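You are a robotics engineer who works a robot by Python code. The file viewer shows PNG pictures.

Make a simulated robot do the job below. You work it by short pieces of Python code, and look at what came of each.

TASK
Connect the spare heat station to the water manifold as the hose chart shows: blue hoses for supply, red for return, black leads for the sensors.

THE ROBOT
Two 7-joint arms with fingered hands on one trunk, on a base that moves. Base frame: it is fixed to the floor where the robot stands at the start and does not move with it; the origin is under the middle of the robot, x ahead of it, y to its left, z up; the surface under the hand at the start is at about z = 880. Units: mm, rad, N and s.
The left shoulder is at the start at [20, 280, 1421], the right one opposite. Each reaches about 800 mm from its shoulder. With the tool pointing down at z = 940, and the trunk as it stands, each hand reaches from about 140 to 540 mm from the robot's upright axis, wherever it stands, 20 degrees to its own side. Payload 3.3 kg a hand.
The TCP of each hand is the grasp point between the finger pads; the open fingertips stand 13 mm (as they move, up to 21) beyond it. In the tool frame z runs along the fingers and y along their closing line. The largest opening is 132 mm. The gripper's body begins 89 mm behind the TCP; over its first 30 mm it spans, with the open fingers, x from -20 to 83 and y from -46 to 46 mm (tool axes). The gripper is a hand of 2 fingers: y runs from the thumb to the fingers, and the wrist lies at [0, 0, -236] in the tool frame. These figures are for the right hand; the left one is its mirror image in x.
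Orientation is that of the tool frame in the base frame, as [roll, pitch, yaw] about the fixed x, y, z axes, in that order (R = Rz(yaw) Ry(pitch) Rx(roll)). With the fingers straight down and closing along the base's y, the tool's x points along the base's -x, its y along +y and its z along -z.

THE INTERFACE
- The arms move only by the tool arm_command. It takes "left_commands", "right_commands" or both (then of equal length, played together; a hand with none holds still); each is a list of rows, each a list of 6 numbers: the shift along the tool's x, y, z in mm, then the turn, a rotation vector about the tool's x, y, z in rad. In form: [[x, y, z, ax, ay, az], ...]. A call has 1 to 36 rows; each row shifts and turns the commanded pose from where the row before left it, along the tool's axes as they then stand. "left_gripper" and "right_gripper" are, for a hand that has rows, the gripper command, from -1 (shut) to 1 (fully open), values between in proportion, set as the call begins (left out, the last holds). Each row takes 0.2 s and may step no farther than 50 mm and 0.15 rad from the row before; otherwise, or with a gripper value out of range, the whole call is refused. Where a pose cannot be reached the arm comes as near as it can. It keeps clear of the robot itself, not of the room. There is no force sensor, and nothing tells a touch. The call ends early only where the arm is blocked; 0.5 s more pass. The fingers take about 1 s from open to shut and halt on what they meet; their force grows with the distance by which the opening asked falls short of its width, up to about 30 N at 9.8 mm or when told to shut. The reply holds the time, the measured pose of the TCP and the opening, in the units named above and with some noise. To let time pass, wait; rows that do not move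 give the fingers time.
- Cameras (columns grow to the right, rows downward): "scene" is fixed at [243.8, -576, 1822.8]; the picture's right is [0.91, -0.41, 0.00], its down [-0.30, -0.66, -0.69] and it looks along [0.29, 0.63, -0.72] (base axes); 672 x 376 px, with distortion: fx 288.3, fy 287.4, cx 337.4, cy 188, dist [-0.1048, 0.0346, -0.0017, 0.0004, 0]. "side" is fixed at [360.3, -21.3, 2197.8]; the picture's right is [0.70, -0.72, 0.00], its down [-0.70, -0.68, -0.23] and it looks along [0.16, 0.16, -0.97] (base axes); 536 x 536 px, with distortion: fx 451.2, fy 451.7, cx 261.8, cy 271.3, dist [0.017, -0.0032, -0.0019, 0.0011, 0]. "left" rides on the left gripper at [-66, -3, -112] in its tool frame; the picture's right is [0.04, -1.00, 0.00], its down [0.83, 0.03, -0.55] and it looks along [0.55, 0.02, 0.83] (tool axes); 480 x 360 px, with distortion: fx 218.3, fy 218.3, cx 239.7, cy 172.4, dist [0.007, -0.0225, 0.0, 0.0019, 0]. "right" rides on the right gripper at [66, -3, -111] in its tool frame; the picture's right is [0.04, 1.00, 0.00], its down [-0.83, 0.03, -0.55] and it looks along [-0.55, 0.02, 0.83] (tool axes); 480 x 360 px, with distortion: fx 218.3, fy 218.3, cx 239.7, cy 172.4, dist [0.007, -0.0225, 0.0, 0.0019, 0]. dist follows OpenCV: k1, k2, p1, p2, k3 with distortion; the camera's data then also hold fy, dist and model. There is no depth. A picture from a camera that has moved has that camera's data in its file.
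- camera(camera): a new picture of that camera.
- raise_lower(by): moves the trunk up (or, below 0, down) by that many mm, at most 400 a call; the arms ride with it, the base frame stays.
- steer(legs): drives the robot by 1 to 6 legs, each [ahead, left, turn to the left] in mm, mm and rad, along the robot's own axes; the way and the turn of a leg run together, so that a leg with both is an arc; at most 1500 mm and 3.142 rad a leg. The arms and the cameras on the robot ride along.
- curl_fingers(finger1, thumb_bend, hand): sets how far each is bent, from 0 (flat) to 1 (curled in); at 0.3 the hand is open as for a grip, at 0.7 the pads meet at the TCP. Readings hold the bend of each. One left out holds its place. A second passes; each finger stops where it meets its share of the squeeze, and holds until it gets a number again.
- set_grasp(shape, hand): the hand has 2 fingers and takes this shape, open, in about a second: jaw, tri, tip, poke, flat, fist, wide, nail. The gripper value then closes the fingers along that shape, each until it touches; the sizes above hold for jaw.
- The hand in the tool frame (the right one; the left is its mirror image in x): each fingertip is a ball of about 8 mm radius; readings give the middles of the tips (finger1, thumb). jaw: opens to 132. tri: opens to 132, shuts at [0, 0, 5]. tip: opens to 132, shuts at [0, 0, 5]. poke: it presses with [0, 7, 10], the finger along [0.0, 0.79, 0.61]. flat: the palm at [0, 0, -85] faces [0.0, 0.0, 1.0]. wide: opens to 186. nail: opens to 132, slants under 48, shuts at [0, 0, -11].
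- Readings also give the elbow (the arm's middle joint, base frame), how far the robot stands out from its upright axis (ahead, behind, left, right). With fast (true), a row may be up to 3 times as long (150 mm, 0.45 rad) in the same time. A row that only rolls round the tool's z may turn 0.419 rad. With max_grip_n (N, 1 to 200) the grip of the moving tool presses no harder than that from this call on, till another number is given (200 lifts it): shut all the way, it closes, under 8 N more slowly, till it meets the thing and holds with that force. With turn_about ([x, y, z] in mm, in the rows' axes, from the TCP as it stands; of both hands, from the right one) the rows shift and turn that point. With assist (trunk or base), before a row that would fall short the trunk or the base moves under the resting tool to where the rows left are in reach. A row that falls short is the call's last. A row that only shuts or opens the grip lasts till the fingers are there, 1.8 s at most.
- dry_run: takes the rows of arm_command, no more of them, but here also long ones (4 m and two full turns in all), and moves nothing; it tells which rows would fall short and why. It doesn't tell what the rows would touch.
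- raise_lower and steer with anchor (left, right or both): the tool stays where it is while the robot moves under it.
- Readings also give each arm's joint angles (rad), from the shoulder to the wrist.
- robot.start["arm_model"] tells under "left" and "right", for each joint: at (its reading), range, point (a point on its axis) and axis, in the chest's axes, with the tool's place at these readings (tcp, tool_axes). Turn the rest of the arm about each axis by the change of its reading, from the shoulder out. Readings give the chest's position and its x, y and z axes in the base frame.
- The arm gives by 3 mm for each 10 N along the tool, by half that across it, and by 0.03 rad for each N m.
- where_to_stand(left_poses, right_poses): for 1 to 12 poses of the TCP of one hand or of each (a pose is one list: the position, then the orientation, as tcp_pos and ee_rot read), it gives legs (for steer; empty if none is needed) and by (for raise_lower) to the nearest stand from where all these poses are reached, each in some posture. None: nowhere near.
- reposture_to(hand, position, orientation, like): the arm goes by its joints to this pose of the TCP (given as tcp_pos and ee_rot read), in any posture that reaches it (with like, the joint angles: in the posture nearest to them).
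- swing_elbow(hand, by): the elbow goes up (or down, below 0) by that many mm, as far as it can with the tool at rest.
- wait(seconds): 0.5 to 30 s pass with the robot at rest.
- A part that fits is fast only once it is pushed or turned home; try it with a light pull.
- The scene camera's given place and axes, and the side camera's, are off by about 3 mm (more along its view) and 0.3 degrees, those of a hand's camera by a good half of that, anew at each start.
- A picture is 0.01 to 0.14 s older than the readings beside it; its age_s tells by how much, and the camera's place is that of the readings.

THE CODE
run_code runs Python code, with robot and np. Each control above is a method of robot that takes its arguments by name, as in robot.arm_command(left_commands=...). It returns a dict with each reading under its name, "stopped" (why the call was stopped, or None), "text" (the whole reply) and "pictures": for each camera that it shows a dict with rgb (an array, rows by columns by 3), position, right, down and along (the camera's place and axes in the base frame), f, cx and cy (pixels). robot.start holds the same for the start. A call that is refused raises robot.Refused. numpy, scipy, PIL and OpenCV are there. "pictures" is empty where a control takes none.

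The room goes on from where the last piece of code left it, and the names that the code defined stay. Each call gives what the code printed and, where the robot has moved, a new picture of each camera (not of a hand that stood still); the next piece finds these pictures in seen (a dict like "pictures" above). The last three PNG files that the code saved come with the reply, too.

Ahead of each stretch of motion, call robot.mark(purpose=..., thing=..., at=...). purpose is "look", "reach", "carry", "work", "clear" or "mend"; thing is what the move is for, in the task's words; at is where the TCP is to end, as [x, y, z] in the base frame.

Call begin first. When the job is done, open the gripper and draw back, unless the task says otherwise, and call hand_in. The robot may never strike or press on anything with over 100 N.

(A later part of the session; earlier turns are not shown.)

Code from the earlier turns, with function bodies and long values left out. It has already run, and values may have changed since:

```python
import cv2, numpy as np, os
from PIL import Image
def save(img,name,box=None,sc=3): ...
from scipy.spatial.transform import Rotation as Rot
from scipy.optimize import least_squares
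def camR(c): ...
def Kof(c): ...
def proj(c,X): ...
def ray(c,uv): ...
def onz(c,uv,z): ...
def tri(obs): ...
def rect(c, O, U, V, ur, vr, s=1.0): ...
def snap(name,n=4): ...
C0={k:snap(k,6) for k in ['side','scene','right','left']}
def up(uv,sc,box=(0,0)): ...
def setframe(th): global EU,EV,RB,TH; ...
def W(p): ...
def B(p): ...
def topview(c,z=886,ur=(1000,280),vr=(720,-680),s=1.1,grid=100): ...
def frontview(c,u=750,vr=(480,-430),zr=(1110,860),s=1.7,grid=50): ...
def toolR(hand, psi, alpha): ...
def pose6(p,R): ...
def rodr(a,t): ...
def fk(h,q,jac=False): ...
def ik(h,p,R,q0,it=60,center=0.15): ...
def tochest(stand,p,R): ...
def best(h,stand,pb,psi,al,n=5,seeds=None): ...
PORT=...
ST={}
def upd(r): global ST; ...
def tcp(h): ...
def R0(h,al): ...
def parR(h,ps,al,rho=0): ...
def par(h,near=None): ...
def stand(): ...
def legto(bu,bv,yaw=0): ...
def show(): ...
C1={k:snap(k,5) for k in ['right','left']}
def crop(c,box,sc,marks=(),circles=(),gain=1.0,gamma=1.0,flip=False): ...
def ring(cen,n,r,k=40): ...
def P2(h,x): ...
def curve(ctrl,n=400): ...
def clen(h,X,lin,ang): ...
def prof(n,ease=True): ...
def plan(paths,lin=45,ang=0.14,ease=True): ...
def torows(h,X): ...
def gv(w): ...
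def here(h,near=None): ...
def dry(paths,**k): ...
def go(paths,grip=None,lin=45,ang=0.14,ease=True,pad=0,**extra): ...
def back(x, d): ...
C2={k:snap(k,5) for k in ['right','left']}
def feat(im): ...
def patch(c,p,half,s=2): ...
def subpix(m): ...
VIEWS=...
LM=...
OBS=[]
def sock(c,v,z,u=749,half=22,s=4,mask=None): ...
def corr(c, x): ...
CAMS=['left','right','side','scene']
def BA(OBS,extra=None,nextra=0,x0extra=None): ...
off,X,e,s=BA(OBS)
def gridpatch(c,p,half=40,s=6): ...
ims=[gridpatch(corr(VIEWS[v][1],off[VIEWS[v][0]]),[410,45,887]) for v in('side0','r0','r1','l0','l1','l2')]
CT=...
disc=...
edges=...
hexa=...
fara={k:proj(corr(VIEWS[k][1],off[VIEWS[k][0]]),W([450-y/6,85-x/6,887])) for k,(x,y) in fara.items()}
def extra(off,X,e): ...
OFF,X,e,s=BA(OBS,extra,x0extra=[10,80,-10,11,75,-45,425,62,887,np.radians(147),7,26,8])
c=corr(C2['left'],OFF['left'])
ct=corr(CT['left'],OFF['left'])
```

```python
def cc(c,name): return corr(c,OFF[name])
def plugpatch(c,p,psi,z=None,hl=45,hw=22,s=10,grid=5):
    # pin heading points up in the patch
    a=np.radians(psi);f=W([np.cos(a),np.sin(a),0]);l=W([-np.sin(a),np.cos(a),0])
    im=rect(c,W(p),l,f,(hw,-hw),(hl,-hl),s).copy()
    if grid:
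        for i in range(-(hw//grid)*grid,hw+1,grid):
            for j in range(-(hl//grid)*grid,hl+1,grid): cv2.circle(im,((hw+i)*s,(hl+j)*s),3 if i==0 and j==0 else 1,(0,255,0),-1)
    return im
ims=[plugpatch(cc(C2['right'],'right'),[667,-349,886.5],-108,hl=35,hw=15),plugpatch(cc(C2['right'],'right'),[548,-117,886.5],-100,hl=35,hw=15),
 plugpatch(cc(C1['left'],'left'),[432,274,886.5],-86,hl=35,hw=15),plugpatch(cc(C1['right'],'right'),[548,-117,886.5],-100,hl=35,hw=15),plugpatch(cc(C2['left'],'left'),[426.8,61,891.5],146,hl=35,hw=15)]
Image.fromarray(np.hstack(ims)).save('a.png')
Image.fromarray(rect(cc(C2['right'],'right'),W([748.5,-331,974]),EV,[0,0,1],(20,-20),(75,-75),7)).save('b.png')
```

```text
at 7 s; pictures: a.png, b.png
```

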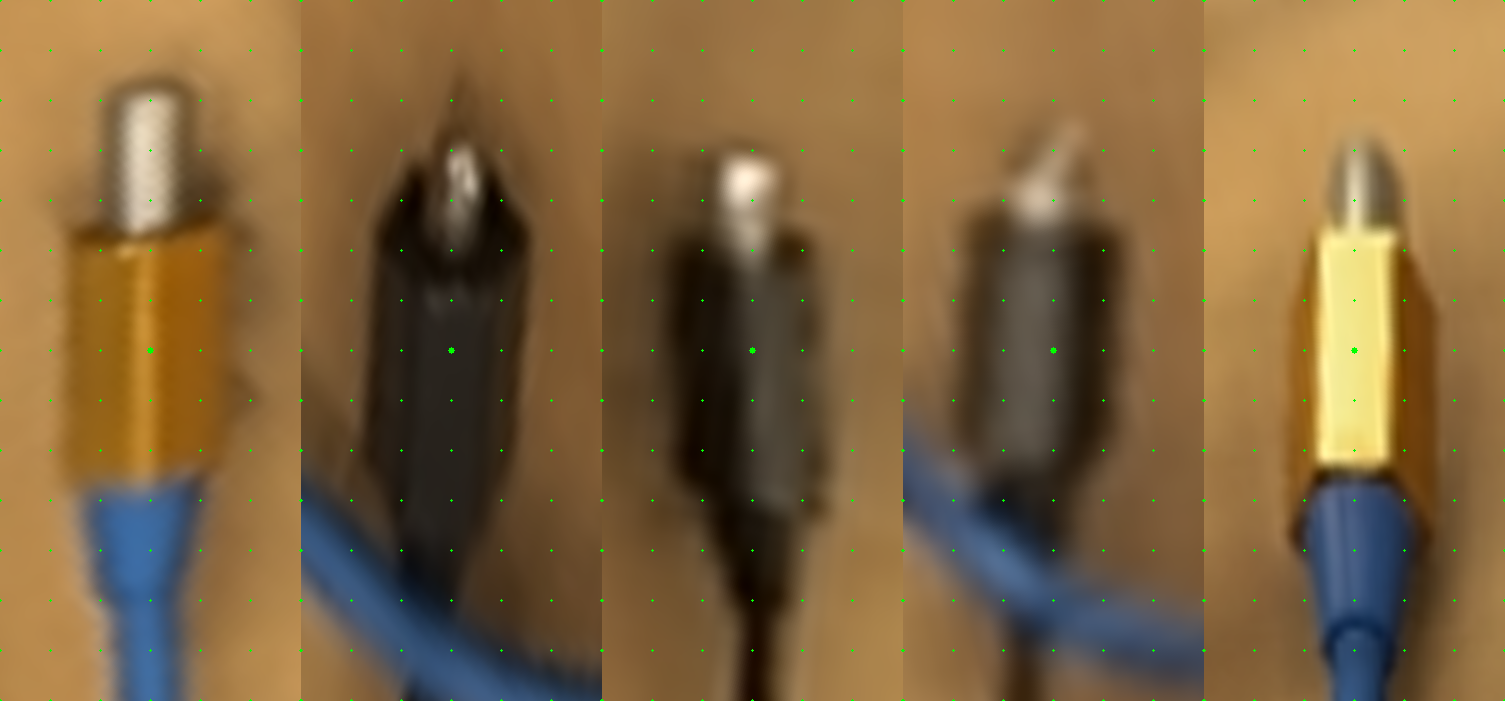

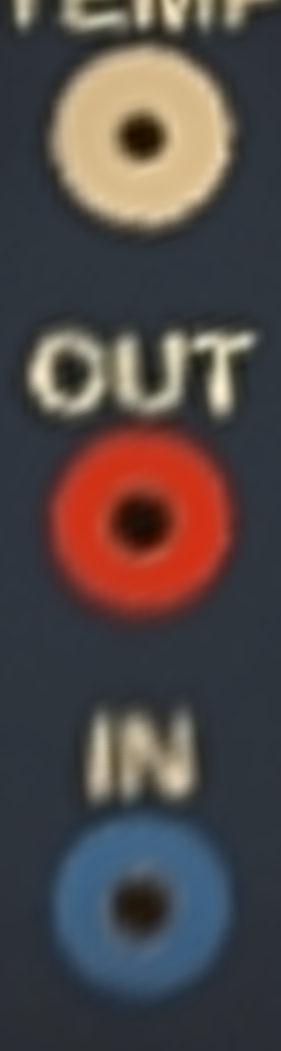

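```python
def tcpcam(h,c):
    R=camR(c).T@camR(CT[h]);return c['position']-R@CT[h]['position'],R
def parof(h,p,R,near=None):
    M=RB.T@R@R0(h,0).T
    ps,rho,b=Rot.from_matrix(M).as_euler('ZXY',degrees=True)
    if near is not None: ps+=360*np.round((near-ps)/360)
    return np.r_[B(p),ps,-b,rho]
def here(h,near=None):
    c=robot.camera(camera=h)['pictures'][h];return parof(h,*tcpcam(h,c),near)
for h in('left','right'): print(h,here(h),par(h))
def fvec(ps): return np.array([np.cos(np.radians(ps)),np.sin(np.radians(ps)),0])
def grasp_pose(pc,ps,z=892,al=30,behind=1.0):
    p=np.array([pc[0],pc[1],z])-fvec(ps)*(behind+5*np.sin(np.radians(al)));return np.r_[p,ps,al,0]
def shut(h,**k):
    r=upd(robot.arm_command(**{h+'_commands':[[0.]*6],h+'_gripper':-1},**k));print('shut w',ST[h+'_grip_width'],ST[h+'_fingertips'],'t',ST['t']);return r
g=grasp_pose([426.8,61.1],145.8);print(g)
go({'left':[here('left',150),back(g,18),g]},lin=22)
print(here('left',150))
c=cc(snap('left',3),'left');C3=c
Image.fromarray(crop(c,(170,90,330,210),7,gamma=0.8,flip=True)).save('a.png')
```

```text
left [452.19  46.41 940.84 150.87  30.07  -0.14] [451.85  45.49 940.9  150.91  30.08  -0.13]
right [ 600.08 -340.41 1092.48   24.98   30.09    0.01] [ 600.41 -341.22 1091.9    24.95   29.97   -0.03]
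[429.69  59.13 892.   145.8   30.     0.  ]
left 4 rows -> [428.86  57.73 894.1  145.9   30.02   0.03] err [-0.83 -1.4   2.1   0.1   0.02  0.03] w 30.3 q [ 1.55 -0.11 -2.3   1.36 -1.19  0.52 -2.33]
[429.27  58.4  894.57 145.91  30.04   0.11]
at 8 s; pictures: scene, left, side, a.png
```

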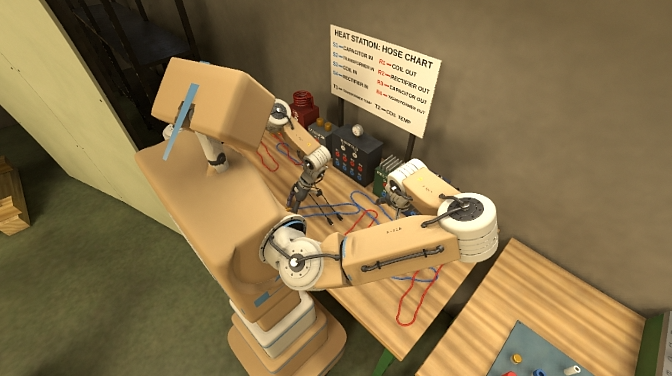

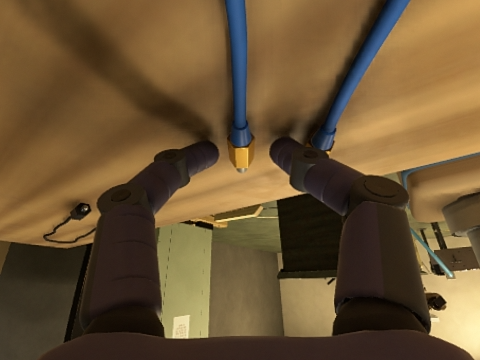

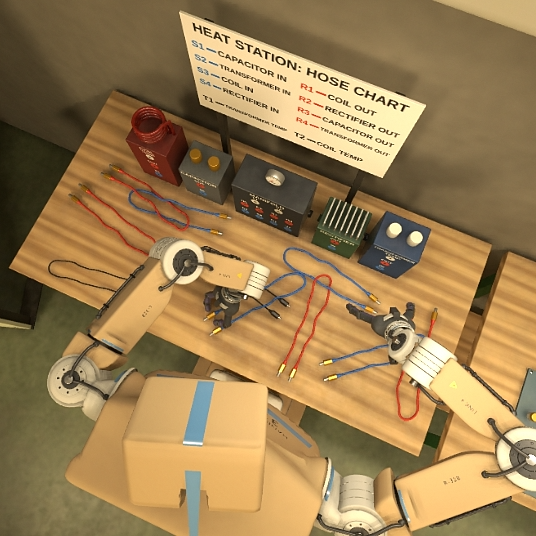

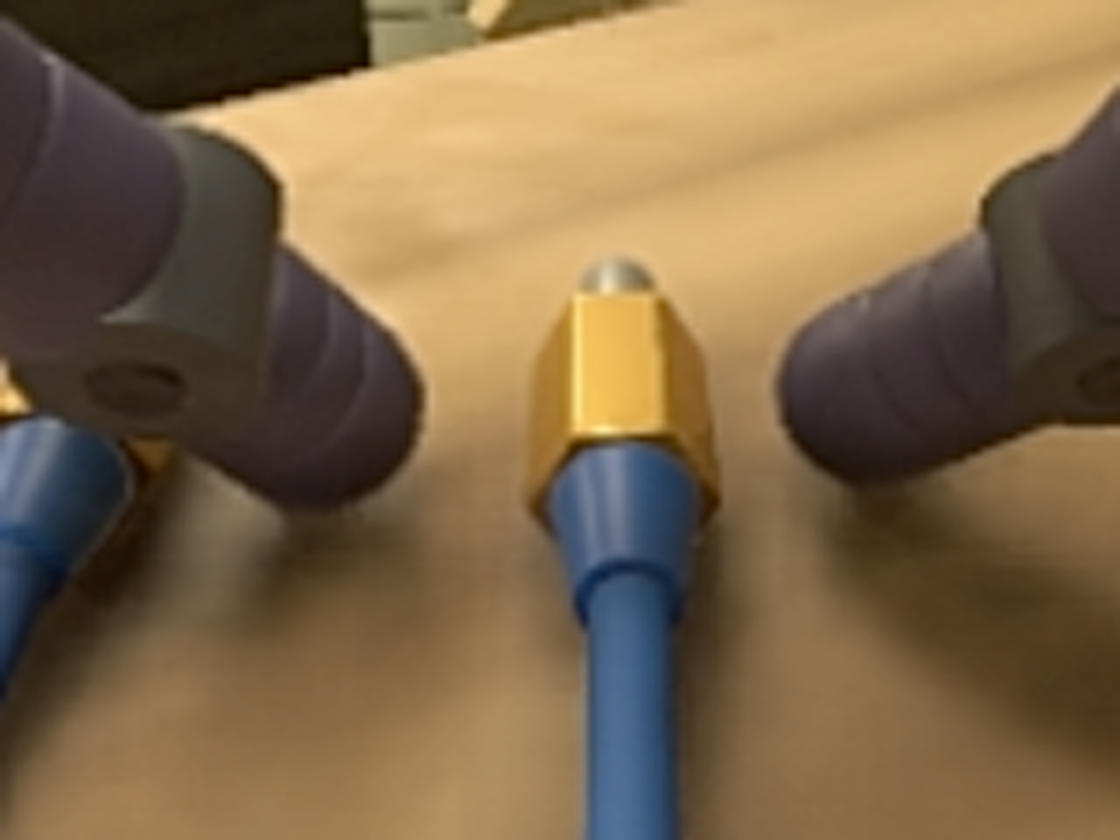

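```python
ST3=dict(ST)
shut('left')
print(here('left',150))
C4=cc(snap('left',3),'left')
Image.fromarray(crop(C4,(170,90,330,210),7,gamma=0.8,flip=True)).save('a.png')
```

```text
shut w 21.2 [[0.3, 17.1, 5.4], [0.2, -20.9, 4.4]] t 8.9
[428.65  57.31 896.31 145.91  30.01   0.61]
at 9 s; pictures: scene, left, side, a.png
```

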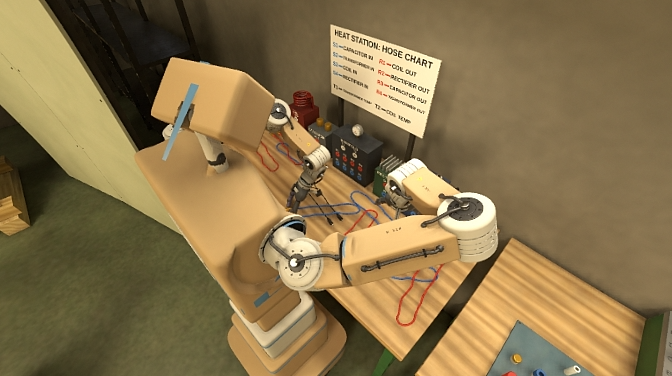

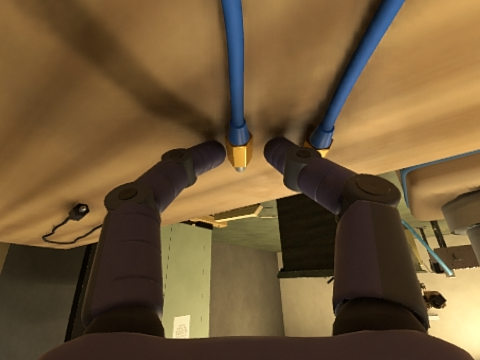

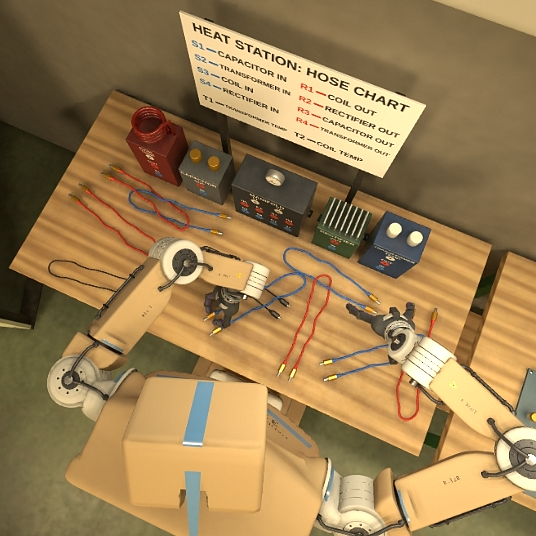

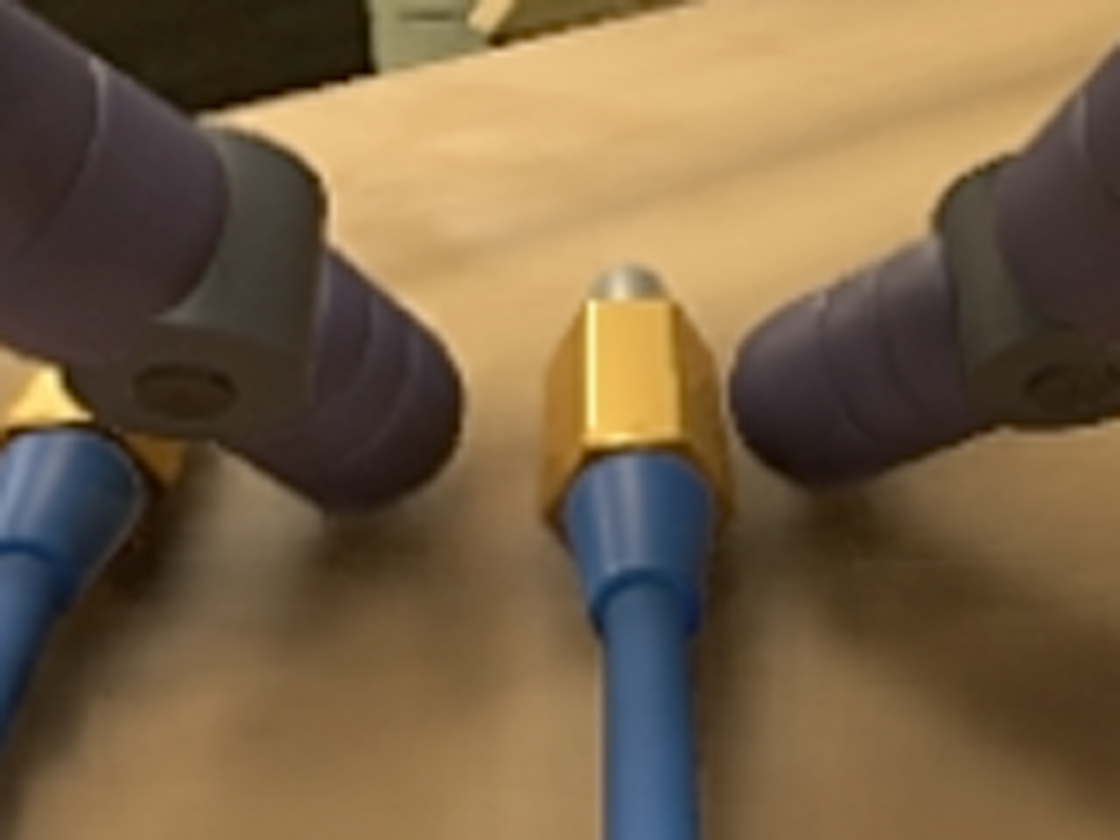

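```python
def unflip(uv,box,sc):
    x0,y0,x1,y1=box;return up(((x1-x0)*sc-1-uv[0],(y1-y0)*sc-1-uv[1]),sc,box)
bx=(170,90,330,210)
# (along, left, top)
h3=[((1,1,1),(575,294)),((1,-1,1),(655,293)),((-1,1,1),(573,436)),((-1,-1,1),(668,435)),((-1,1,0),(528,502)),((-1,-1,0),(720,500)),((1,1,0),(534,372)),((1,-1,0),(705,370))]
h4=[((1,1,1),(587,302)),((1,-1,1),(670,300)),((-1,1,1),(587,446)),((-1,-1,1),(682,444)),((-1,1,0),(542,514)),((-1,-1,0),(735,510))]
ob=[(cc(C2['left'],'left'),[((a,b,t),up(uv,7,(150,70))) for (a,b,t),uv in hexa]),(C3,[(k,unflip(uv,bx,7)) for k,uv in h3]),(C4,[(k,unflip(uv,bx,7)) for k,uv in h4])]
def res(e):
    pc=e[:3];ps,Rh,Lb,pt=e[3:7];f=np.array([np.cos(ps),np.sin(ps),pt]);l=np.array([-f[1],f[0],0]);n=np.cross(f,l);r=[]
    for c,L in ob:
        for (a,b,t),uv in L: r+=list(proj(c,W(pc+a*Lb/2*f+b*l*(Rh/2 if t else Rh)+n*t*Rh*.866))-uv)
    return np.array(r)
s=least_squares(res,[427,61,886,2.55,7.6,24,0]);print(s.x,np.degrees(s.x[[3,6]]),s.fun)
```

```text
[429.75  59.37 887.97   2.53   7.46  21.51   0.01] [145.19   0.57] [ 0.1   0.74 -0.03  1.05  0.14 -0.55 -0.1  -0.32 -0.09 -0.79  0.28  0.3   0.24 -0.03 -0.11  0.46  0.28 -0.28 -0.49 -0.08  0.43  0.68 -0.26  0.96  0.52 -0.27
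  0.13  0.29  0.03  1.55  0.57  1.96 -0.16 -1.51 -0.42 -1.36 -0.1  -0.54 -0.68 -0.29 -0.12 -1.1  -0.14 -0.62]
at 9 s; pictures: none, as the robot has not moved
```

```python
g0=g.copy();g=grasp_pose([429.75,59.4],145.5,z=896.3);g[:3]+=0.5*np.array([0.56,0.83,0]);print(g)
robot.mark(purpose='reach',thing='blue hose plug',at=W(g[:3]).tolist())
go({'left':[g0,g]},grip={'left':gv(25)})
print(here('left',150))
shut('left')
print(here('left',150))
C5=cc(snap('left',3),'left')
Image.fromarray(crop(C5,(170,90,330,210),7,gamma=0.8,flip=True)).save('a.png')
```

```text
[432.91  57.83 896.3  145.5   30.     0.  ]
left 1 rows -> [431.    58.34 893.9  145.9   30.02   0.13] err [-1.92  0.5  -2.4   0.4   0.02  0.13] w 25.9 q [ 1.55 -0.11 -2.31  1.36 -1.2   0.52 -2.33]
[430.99  58.31 896.3  145.91  30.     0.1 ]
shut w 9.1 [[0.6, 8.5, 4.0], [0.6, -7.4, 2.0]] t 11.1
[430.27  57.5  898.33 145.87  30.21   0.03]
at 11 s; pictures: scene, left, side, a.png
```

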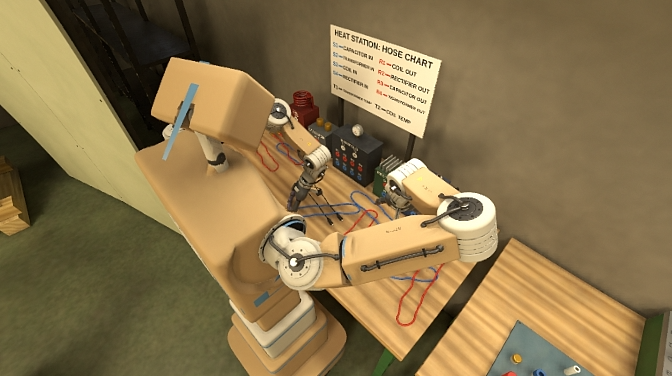

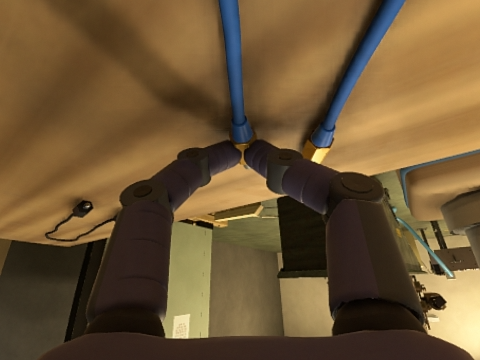

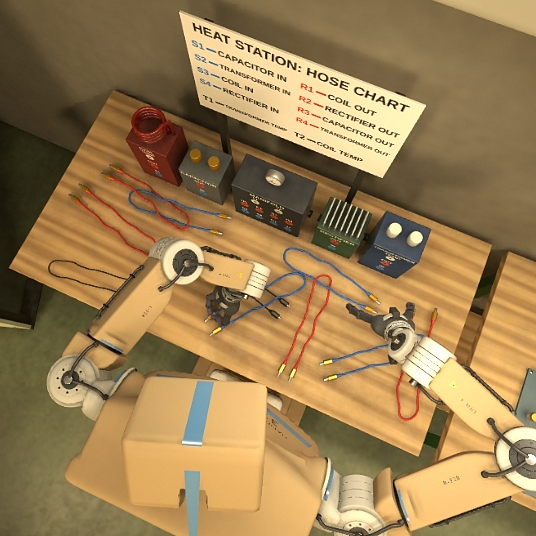

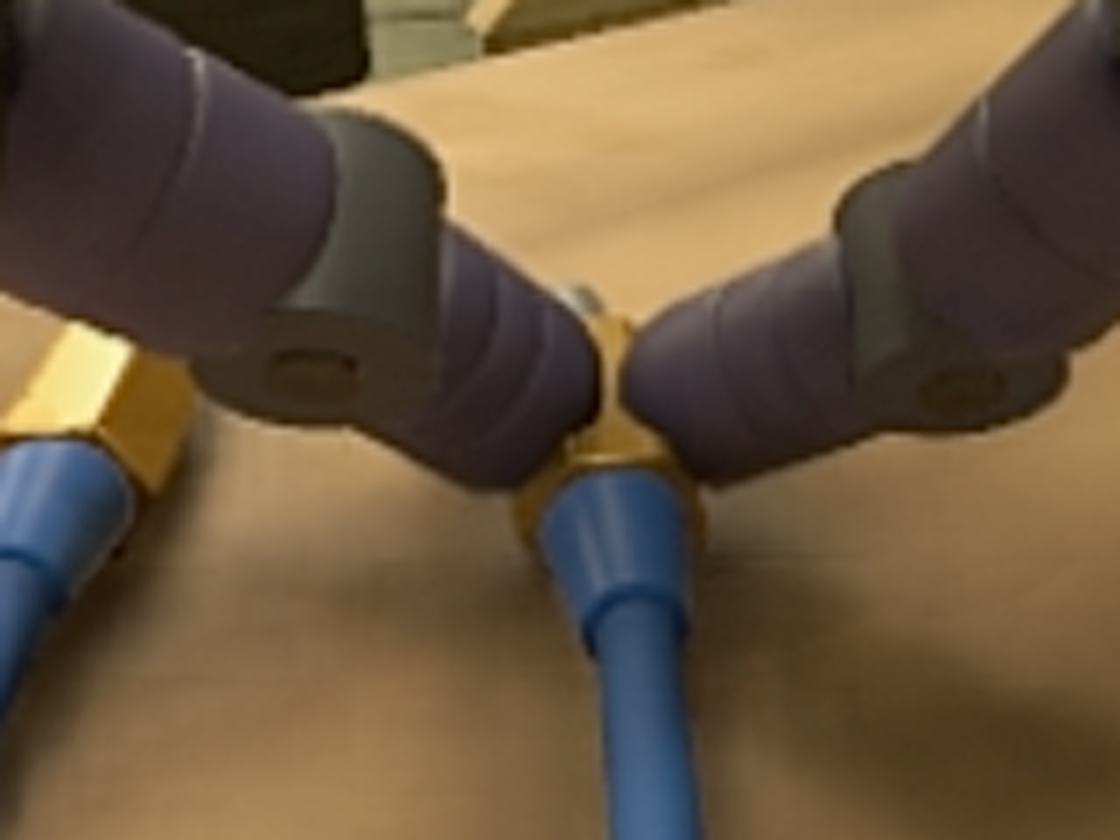

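```python
robot.mark(purpose='mend',thing='blue hose plug',at=W(back(g,45)[:3]).tolist())
hv=np.r_[g[0]+10,g[1]-7,g[2]+42,145.5,20,0]
go({'left':[g,back(g,3),hv]},grip={'left':gv(26)},lin=16)
r=upd(robot.set_grasp(shape='nail',hand='left'));print(ST['left_grip_width'],ST['left_fingertips'],ST['left_bend'])
r=upd(robot.arm_command(left_commands=[[0.]*6],left_gripper=gv(25)));print(ST['left_grip_width'],ST['left_fingertips'],ST['left_bend'])
print(here('left',150))
C6=cc(snap('left',3),'left')
Image.fromarray(crop(C6,(130,80,370,260),6,gamma=0.7,flip=True)).save('a.png')
Image.fromarray(crop(snap('scene'),(275,170,335,230),14,gamma=0.7)).save('b.png')
```

```text
left 4 rows -> [441.63  49.87 940.4  145.59  20.11  -0.19] err [-1.28 -0.97  2.1   0.09  0.11 -0.19] w 27.1 q [ 1.7   0.04 -2.15  1.69 -1.18  0.35 -2.15]
124.1 [[-0.4, 73.0, 6.6], [0.1, -75.0, 5.4]] [0.31, 0.32]
25.6 [[0.0, 17.8, -12.1], [-0.1, -21.4, -12.8]] [0.7, 0.51]
[440.72  51.45 939.88 145.65  20.2   -0.2 ]
at 16 s; pictures: scene, left, side, a.png, b.png
```

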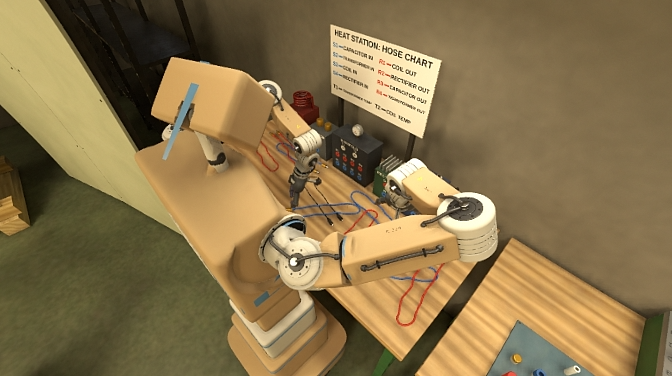

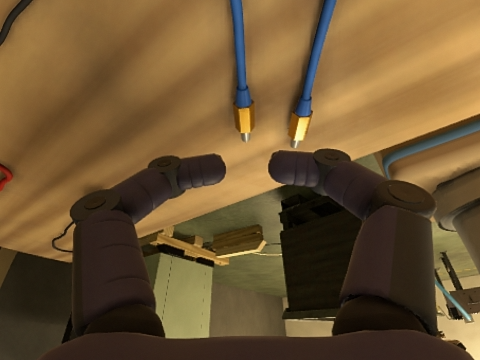

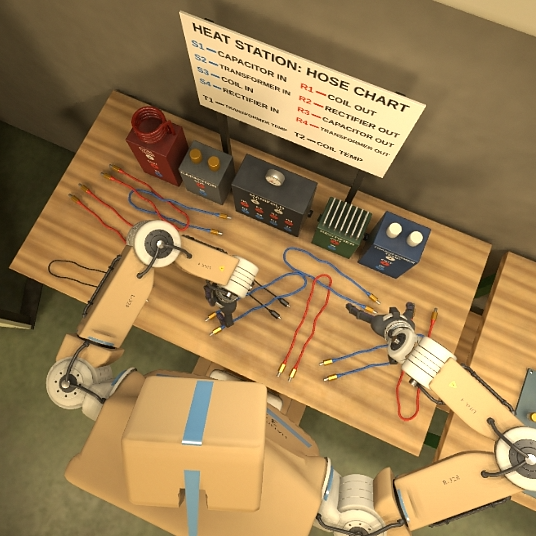

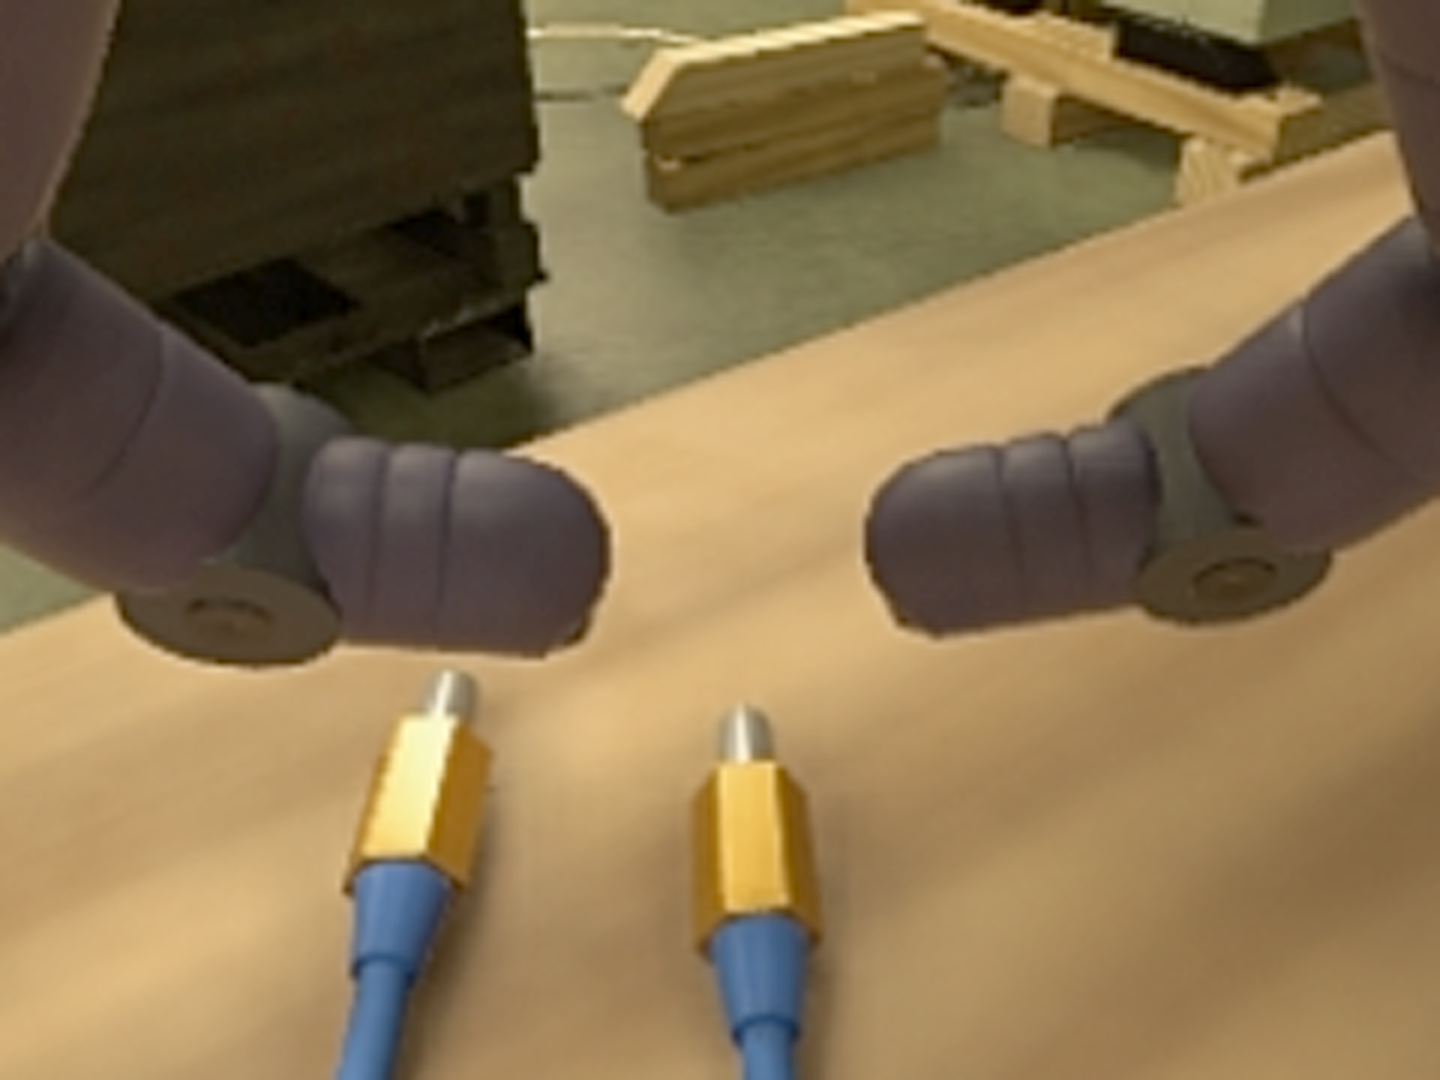

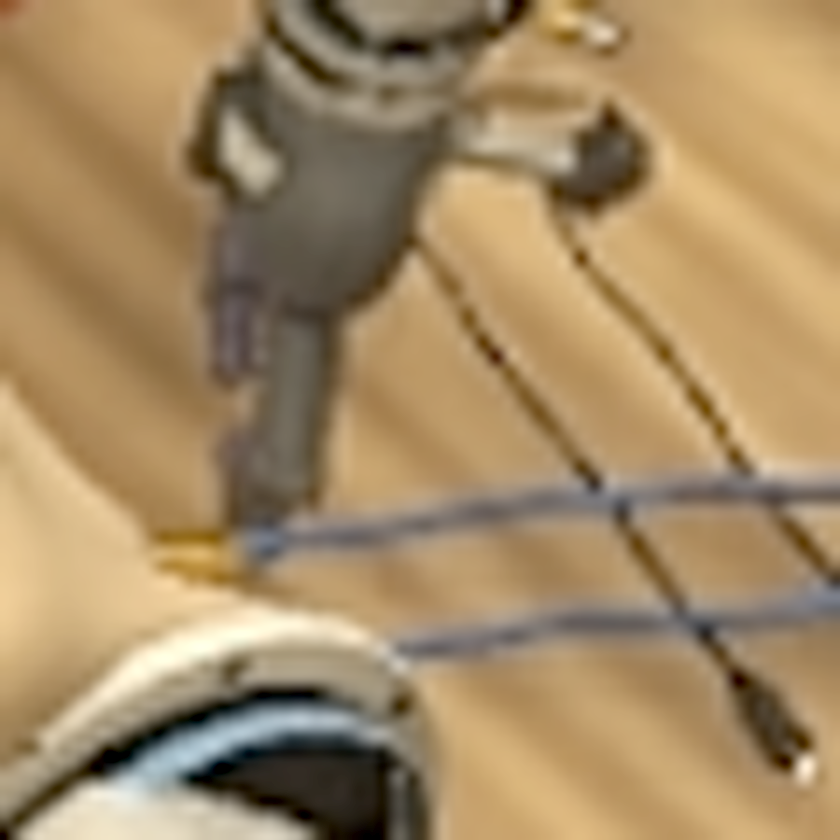

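```python
ct=corr(CT['left'],OFF['left']);bx6=(130,80,370,260)
def onx(c,uv,x): d=ray(c,uv);return c['position']+d*(x-c['position'][0])/d[0]
for uv in[(228,612),(1235,575),(120,600),(340,618),(1140,580),(1332,562),(545,657),(935,636),(585,630),(895,620)]:
    print(uv,onx(ct,unflip(uv,bx6,6),-9.2),onx(ct,unflip(uv,bx6,6),-5))
ims=[plugpatch(C6,[427,61,893.7],146,hl=35,hw=25,s=10),plugpatch(C6,[395,27,893.7],146,hl=35,hw=25,s=10)]
Image.fromarray(np.hstack(ims)).save('a.png')
ct['rgb']=C6['rgb'];T=[np.array(t) for t in ST['left_fingertips']]
Image.fromarray(crop(ct,(140,130,360,210),7,T,[ring(t,t-ct['position'],8) for t in T],gamma=0.55,flip=True)).save('b.png')
```

```text
(228, 612) [ -9.2  -41.62 -17.53] [ -5.   -44.86 -10.47]
(1235, 575) [ -9.2   38.01 -18.01] [ -5.    41.06 -10.99]
(120, 600) [ -9.2  -49.02 -19.87] [ -5.   -52.84 -13.  ]
(340, 618) [ -9.2  -33.33 -16.01] [ -5.   -35.92  -8.84]
(1140, 580) [ -9.2   30.44 -17.73] [ -5.    32.89 -10.69]
(1332, 562) [ -9.2   45.32 -19.5 ] [ -5.    48.94 -12.61]
(545, 657) [ -9.2  -18.23  -8.32] [ -5.   -19.62  -0.54]
(935, 636) [-9.2  14.82 -9.64] [-5.   16.04 -1.96]
(585, 630) [ -9.2  -14.32 -12.72] [ -5.   -15.4   -5.29]
(895, 620) [ -9.2   11.21 -12.61] [-5.   12.14 -5.17]
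at 16 s; pictures: a.png, b.png
```

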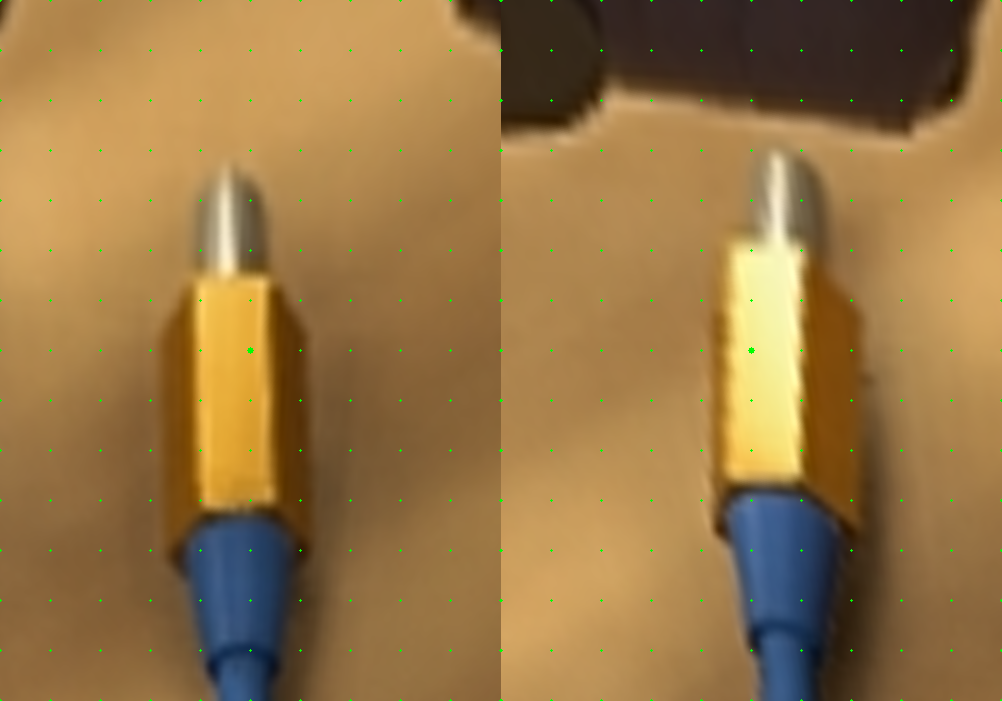

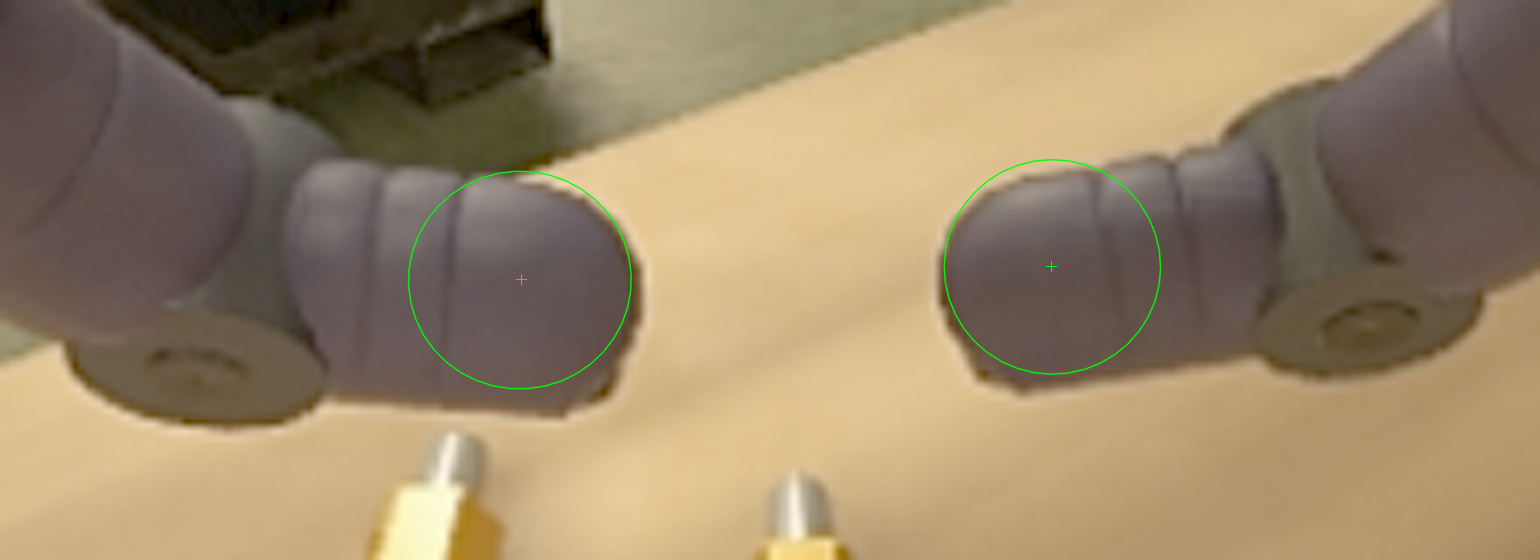

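```python
def lvec(ps): return np.array([-np.sin(np.radians(ps)),np.cos(np.radians(ps)),0])
pa=np.array([429.8,57.4,887]);psa=147
AL=18
robot.mark(purpose='reach',thing='blue hose plug',at=W(pa).tolist())
hv=np.r_[pa[:2]-34*lvec(psa)[:2]-6*fvec(psa)[:2],925,psa,AL,0]
t0=ST['t']
go({'left':[here('left',150),hv]},grip={'left':gv(90)},lin=25)
print(ST['t']-t0,ST['left_fingertips'],ST['left_bend'])
print(here('left',150))
C7=cc(snap('left',3),'left')
Image.fromarray(crop(C7,(60,60,440,260),4,gamma=0.7,flip=True)).save('a.png')
```

```text
left 2 rows -> [453.17  81.96 922.7  147.09  17.88   0.36] err [-0.18 -0.69 -2.3   0.09 -0.12  0.36] w 89.8 q [ 1.68  0.15 -2.2   1.71 -1.13  0.27 -2.22]
0.9000000000000004 [[0.5, 53.2, 4.6], [0.2, -53.0, 6.6]] [0.43, 0.43]
[453.72  83.33 924.   147.08  17.96   0.37]
at 17 s; pictures: scene, left, side, a.png
```

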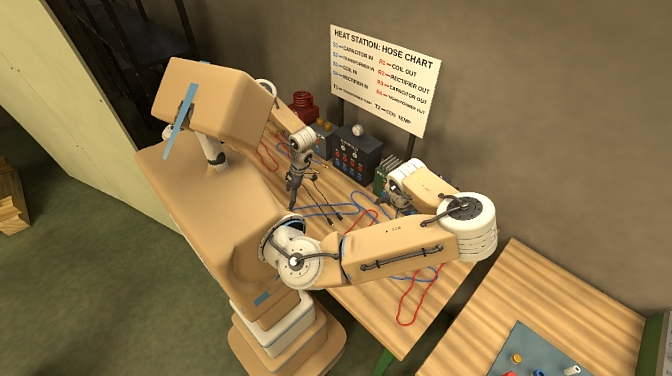

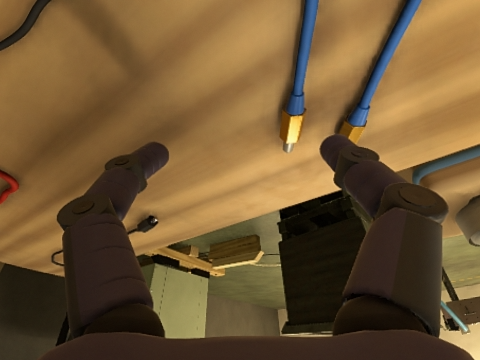

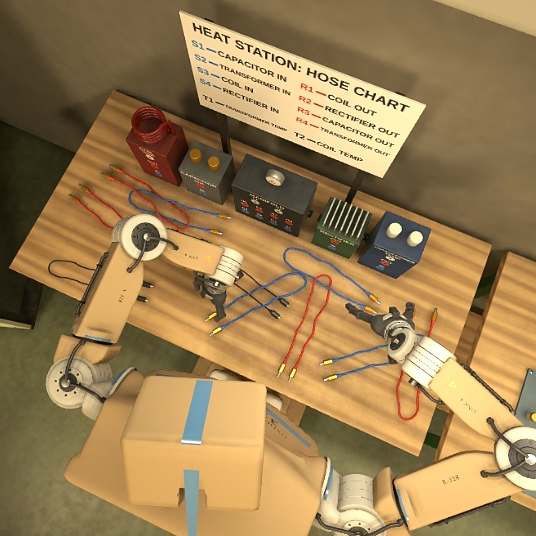

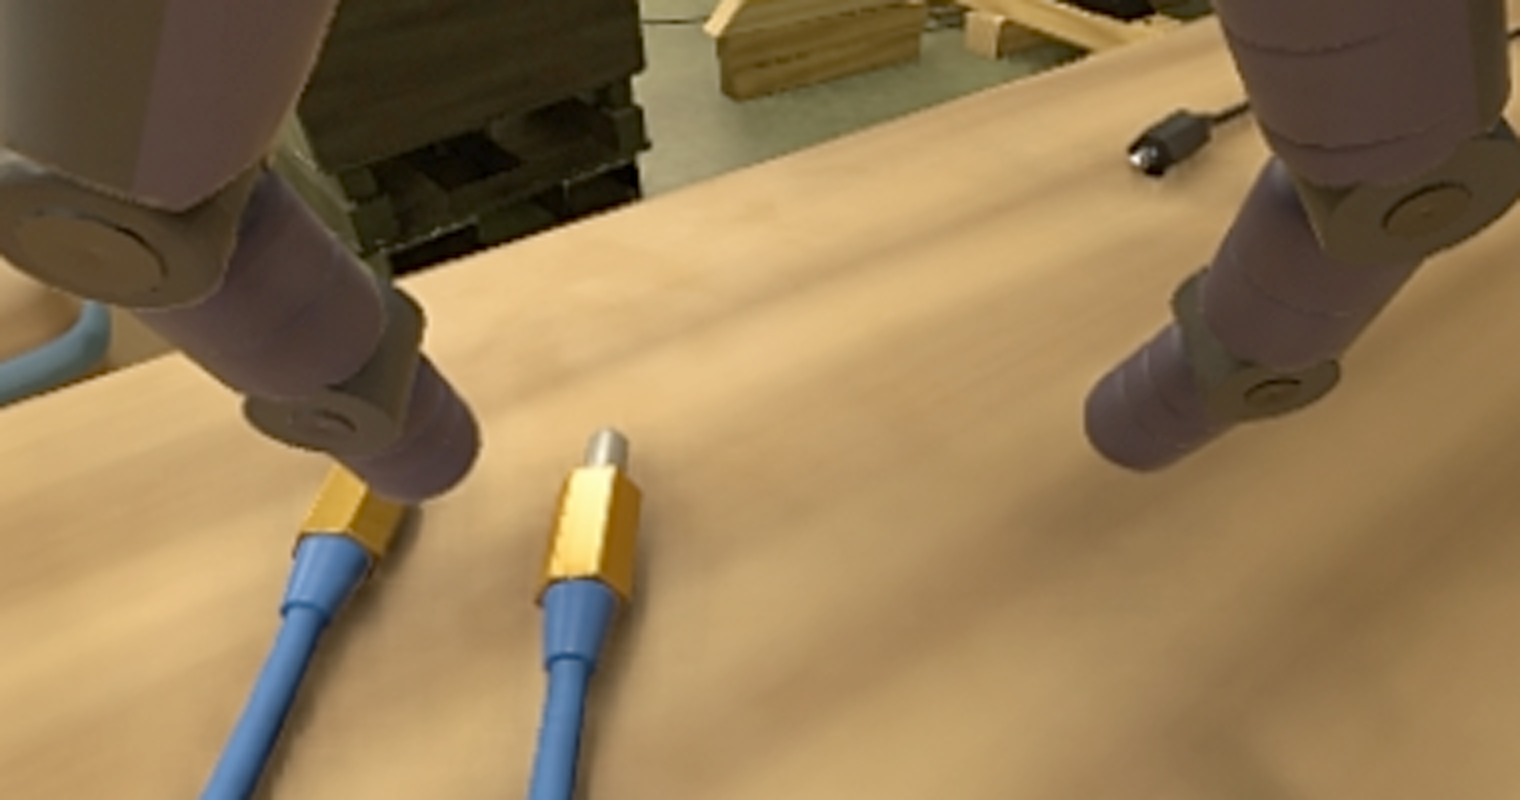

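```python
def rel(p,ps,df,dl,z,al=None,rho=0): return np.r_[(np.array([p[0],p[1],0])+df*fvec(ps)+dl*lvec(ps))[:2],z,ps,AL if al is None else al,rho]
robot.mark(purpose='reach',thing='blue hose plug',at=W([pa[0],pa[1],880]).tolist())
x0=here('left',150)
e1=rel(pa,psa,6,0,898)
go({'left':[x0,rel(pa,psa,4,-32,905),rel(pa,psa,6,-32,898),rel(pa,psa,6,-26,898),e1]},lin=13)
print(here('left',150))
e2=rel(pa,psa,2.8,-1.0,882)
rows=torows('left',np.array([e1,e1,e1,e1*0.5+e2*0.5,e2]))
r=upd(robot.arm_command(left_commands=rows,left_gripper=gv(26)));print(ST['left_grip_width'],ST['left_fingertips'])
print(e2,here('left',150))
C8=cc(snap('left',3),'left')
Image.fromarray(crop(C8,(130,80,400,230),5,gamma=0.7,flip=True)).save('a.png')
```

```text
left 6 rows -> [424.52  58.68 897.4  147.04  17.82  -0.14] err [-0.25 -1.99 -0.6   0.04 -0.18 -0.14] w 89.4 q [ 1.59  0.09 -2.19  1.74 -1.11  0.18 -2.11]
[424.1   58.9  896.62 147.07  17.9   -0.16]
24.4 [[0.6, 20.9, -11.7], [-0.2, -20.9, -10.7]]
[428.    59.76 882.   147.    18.     0.  ] [427.53  59.26 882.74 147.09  18.03  -0.16]
at 21 s; pictures: scene, left, side, a.png
```

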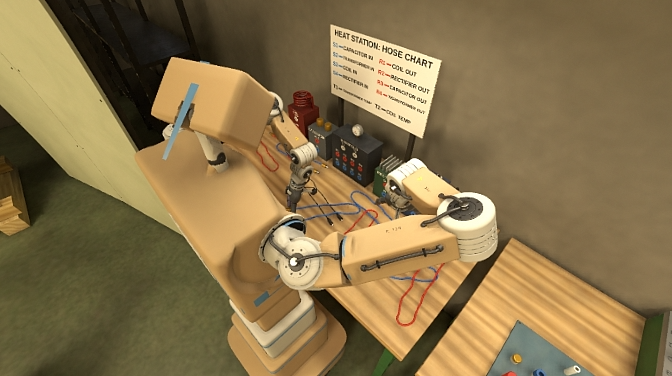

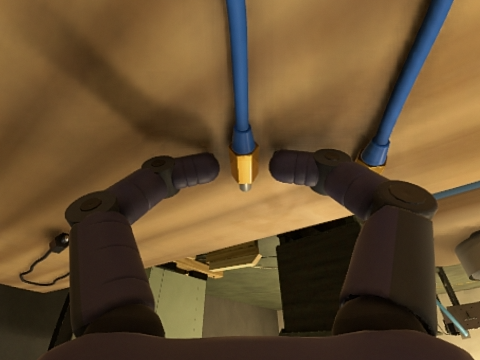

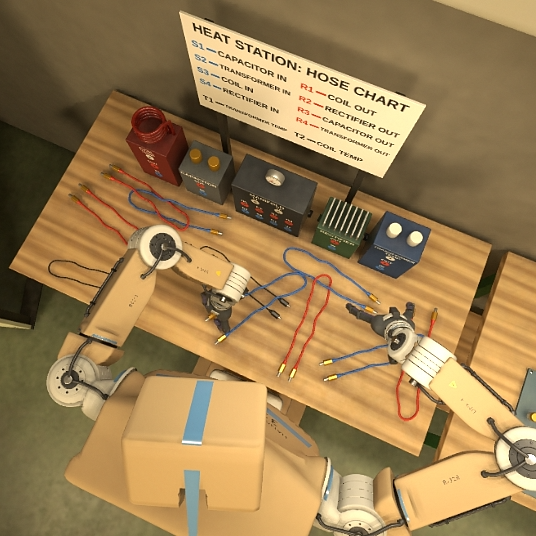

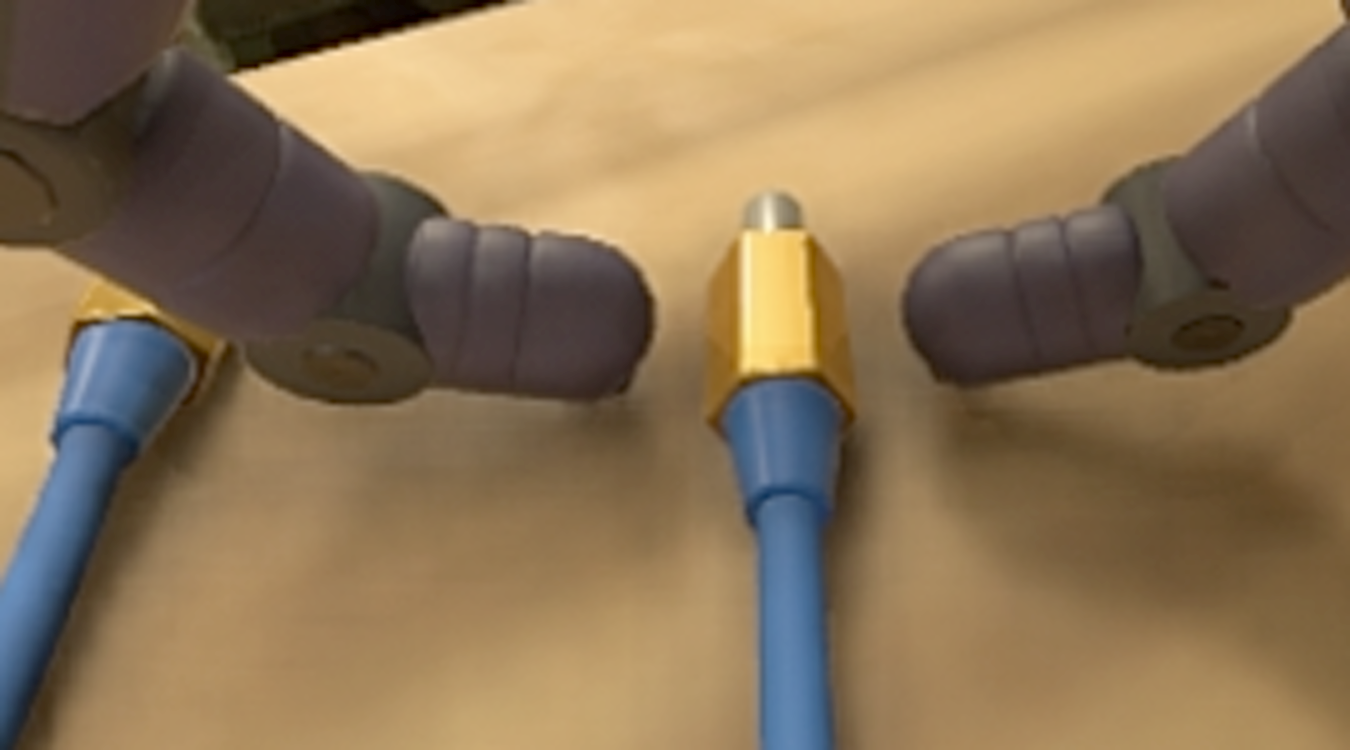

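```python
def nudge(h,d,dang=(0,0,0),n=1,grip=None,pad=0,**k):
    x=here(h);X=np.array([x+np.r_[d,dang]*i/n for i in range(n+1)])
    kw={h+'_commands':torows(h,X)+[[0.]*6]*pad}
    if grip is not None: kw[h+'_gripper']=grip
    r=upd(robot.arm_command(**kw,**k));y=here(h,x[3]);print('nudge',y,'moved',y-x,'w',ST[h+'_grip_width'],'t',ST['t']);return r
nudge('left',[0,0,-3.2])
shut('left',max_grip_n=8)
print(here('left',150))
C9=cc(snap('left',3),'left')
Image.fromarray(crop(C9,(170,100,330,220),7,gamma=0.7,flip=True)).save('a.png')
```

```text
nudge [427.39  58.8  880.   147.07  17.89  -0.19] moved [-0.14 -0.46 -2.74 -0.02 -0.14 -0.02] w 24.4 t 21.3
shut w 11.6 [[0.4, 12.0, -12.3], [-0.1, -13.9, -11.5]] t 22.8
[427.89  56.99 878.76 147.14  17.93  -0.11]
at 23 s; pictures: scene, left, side, a.png
```

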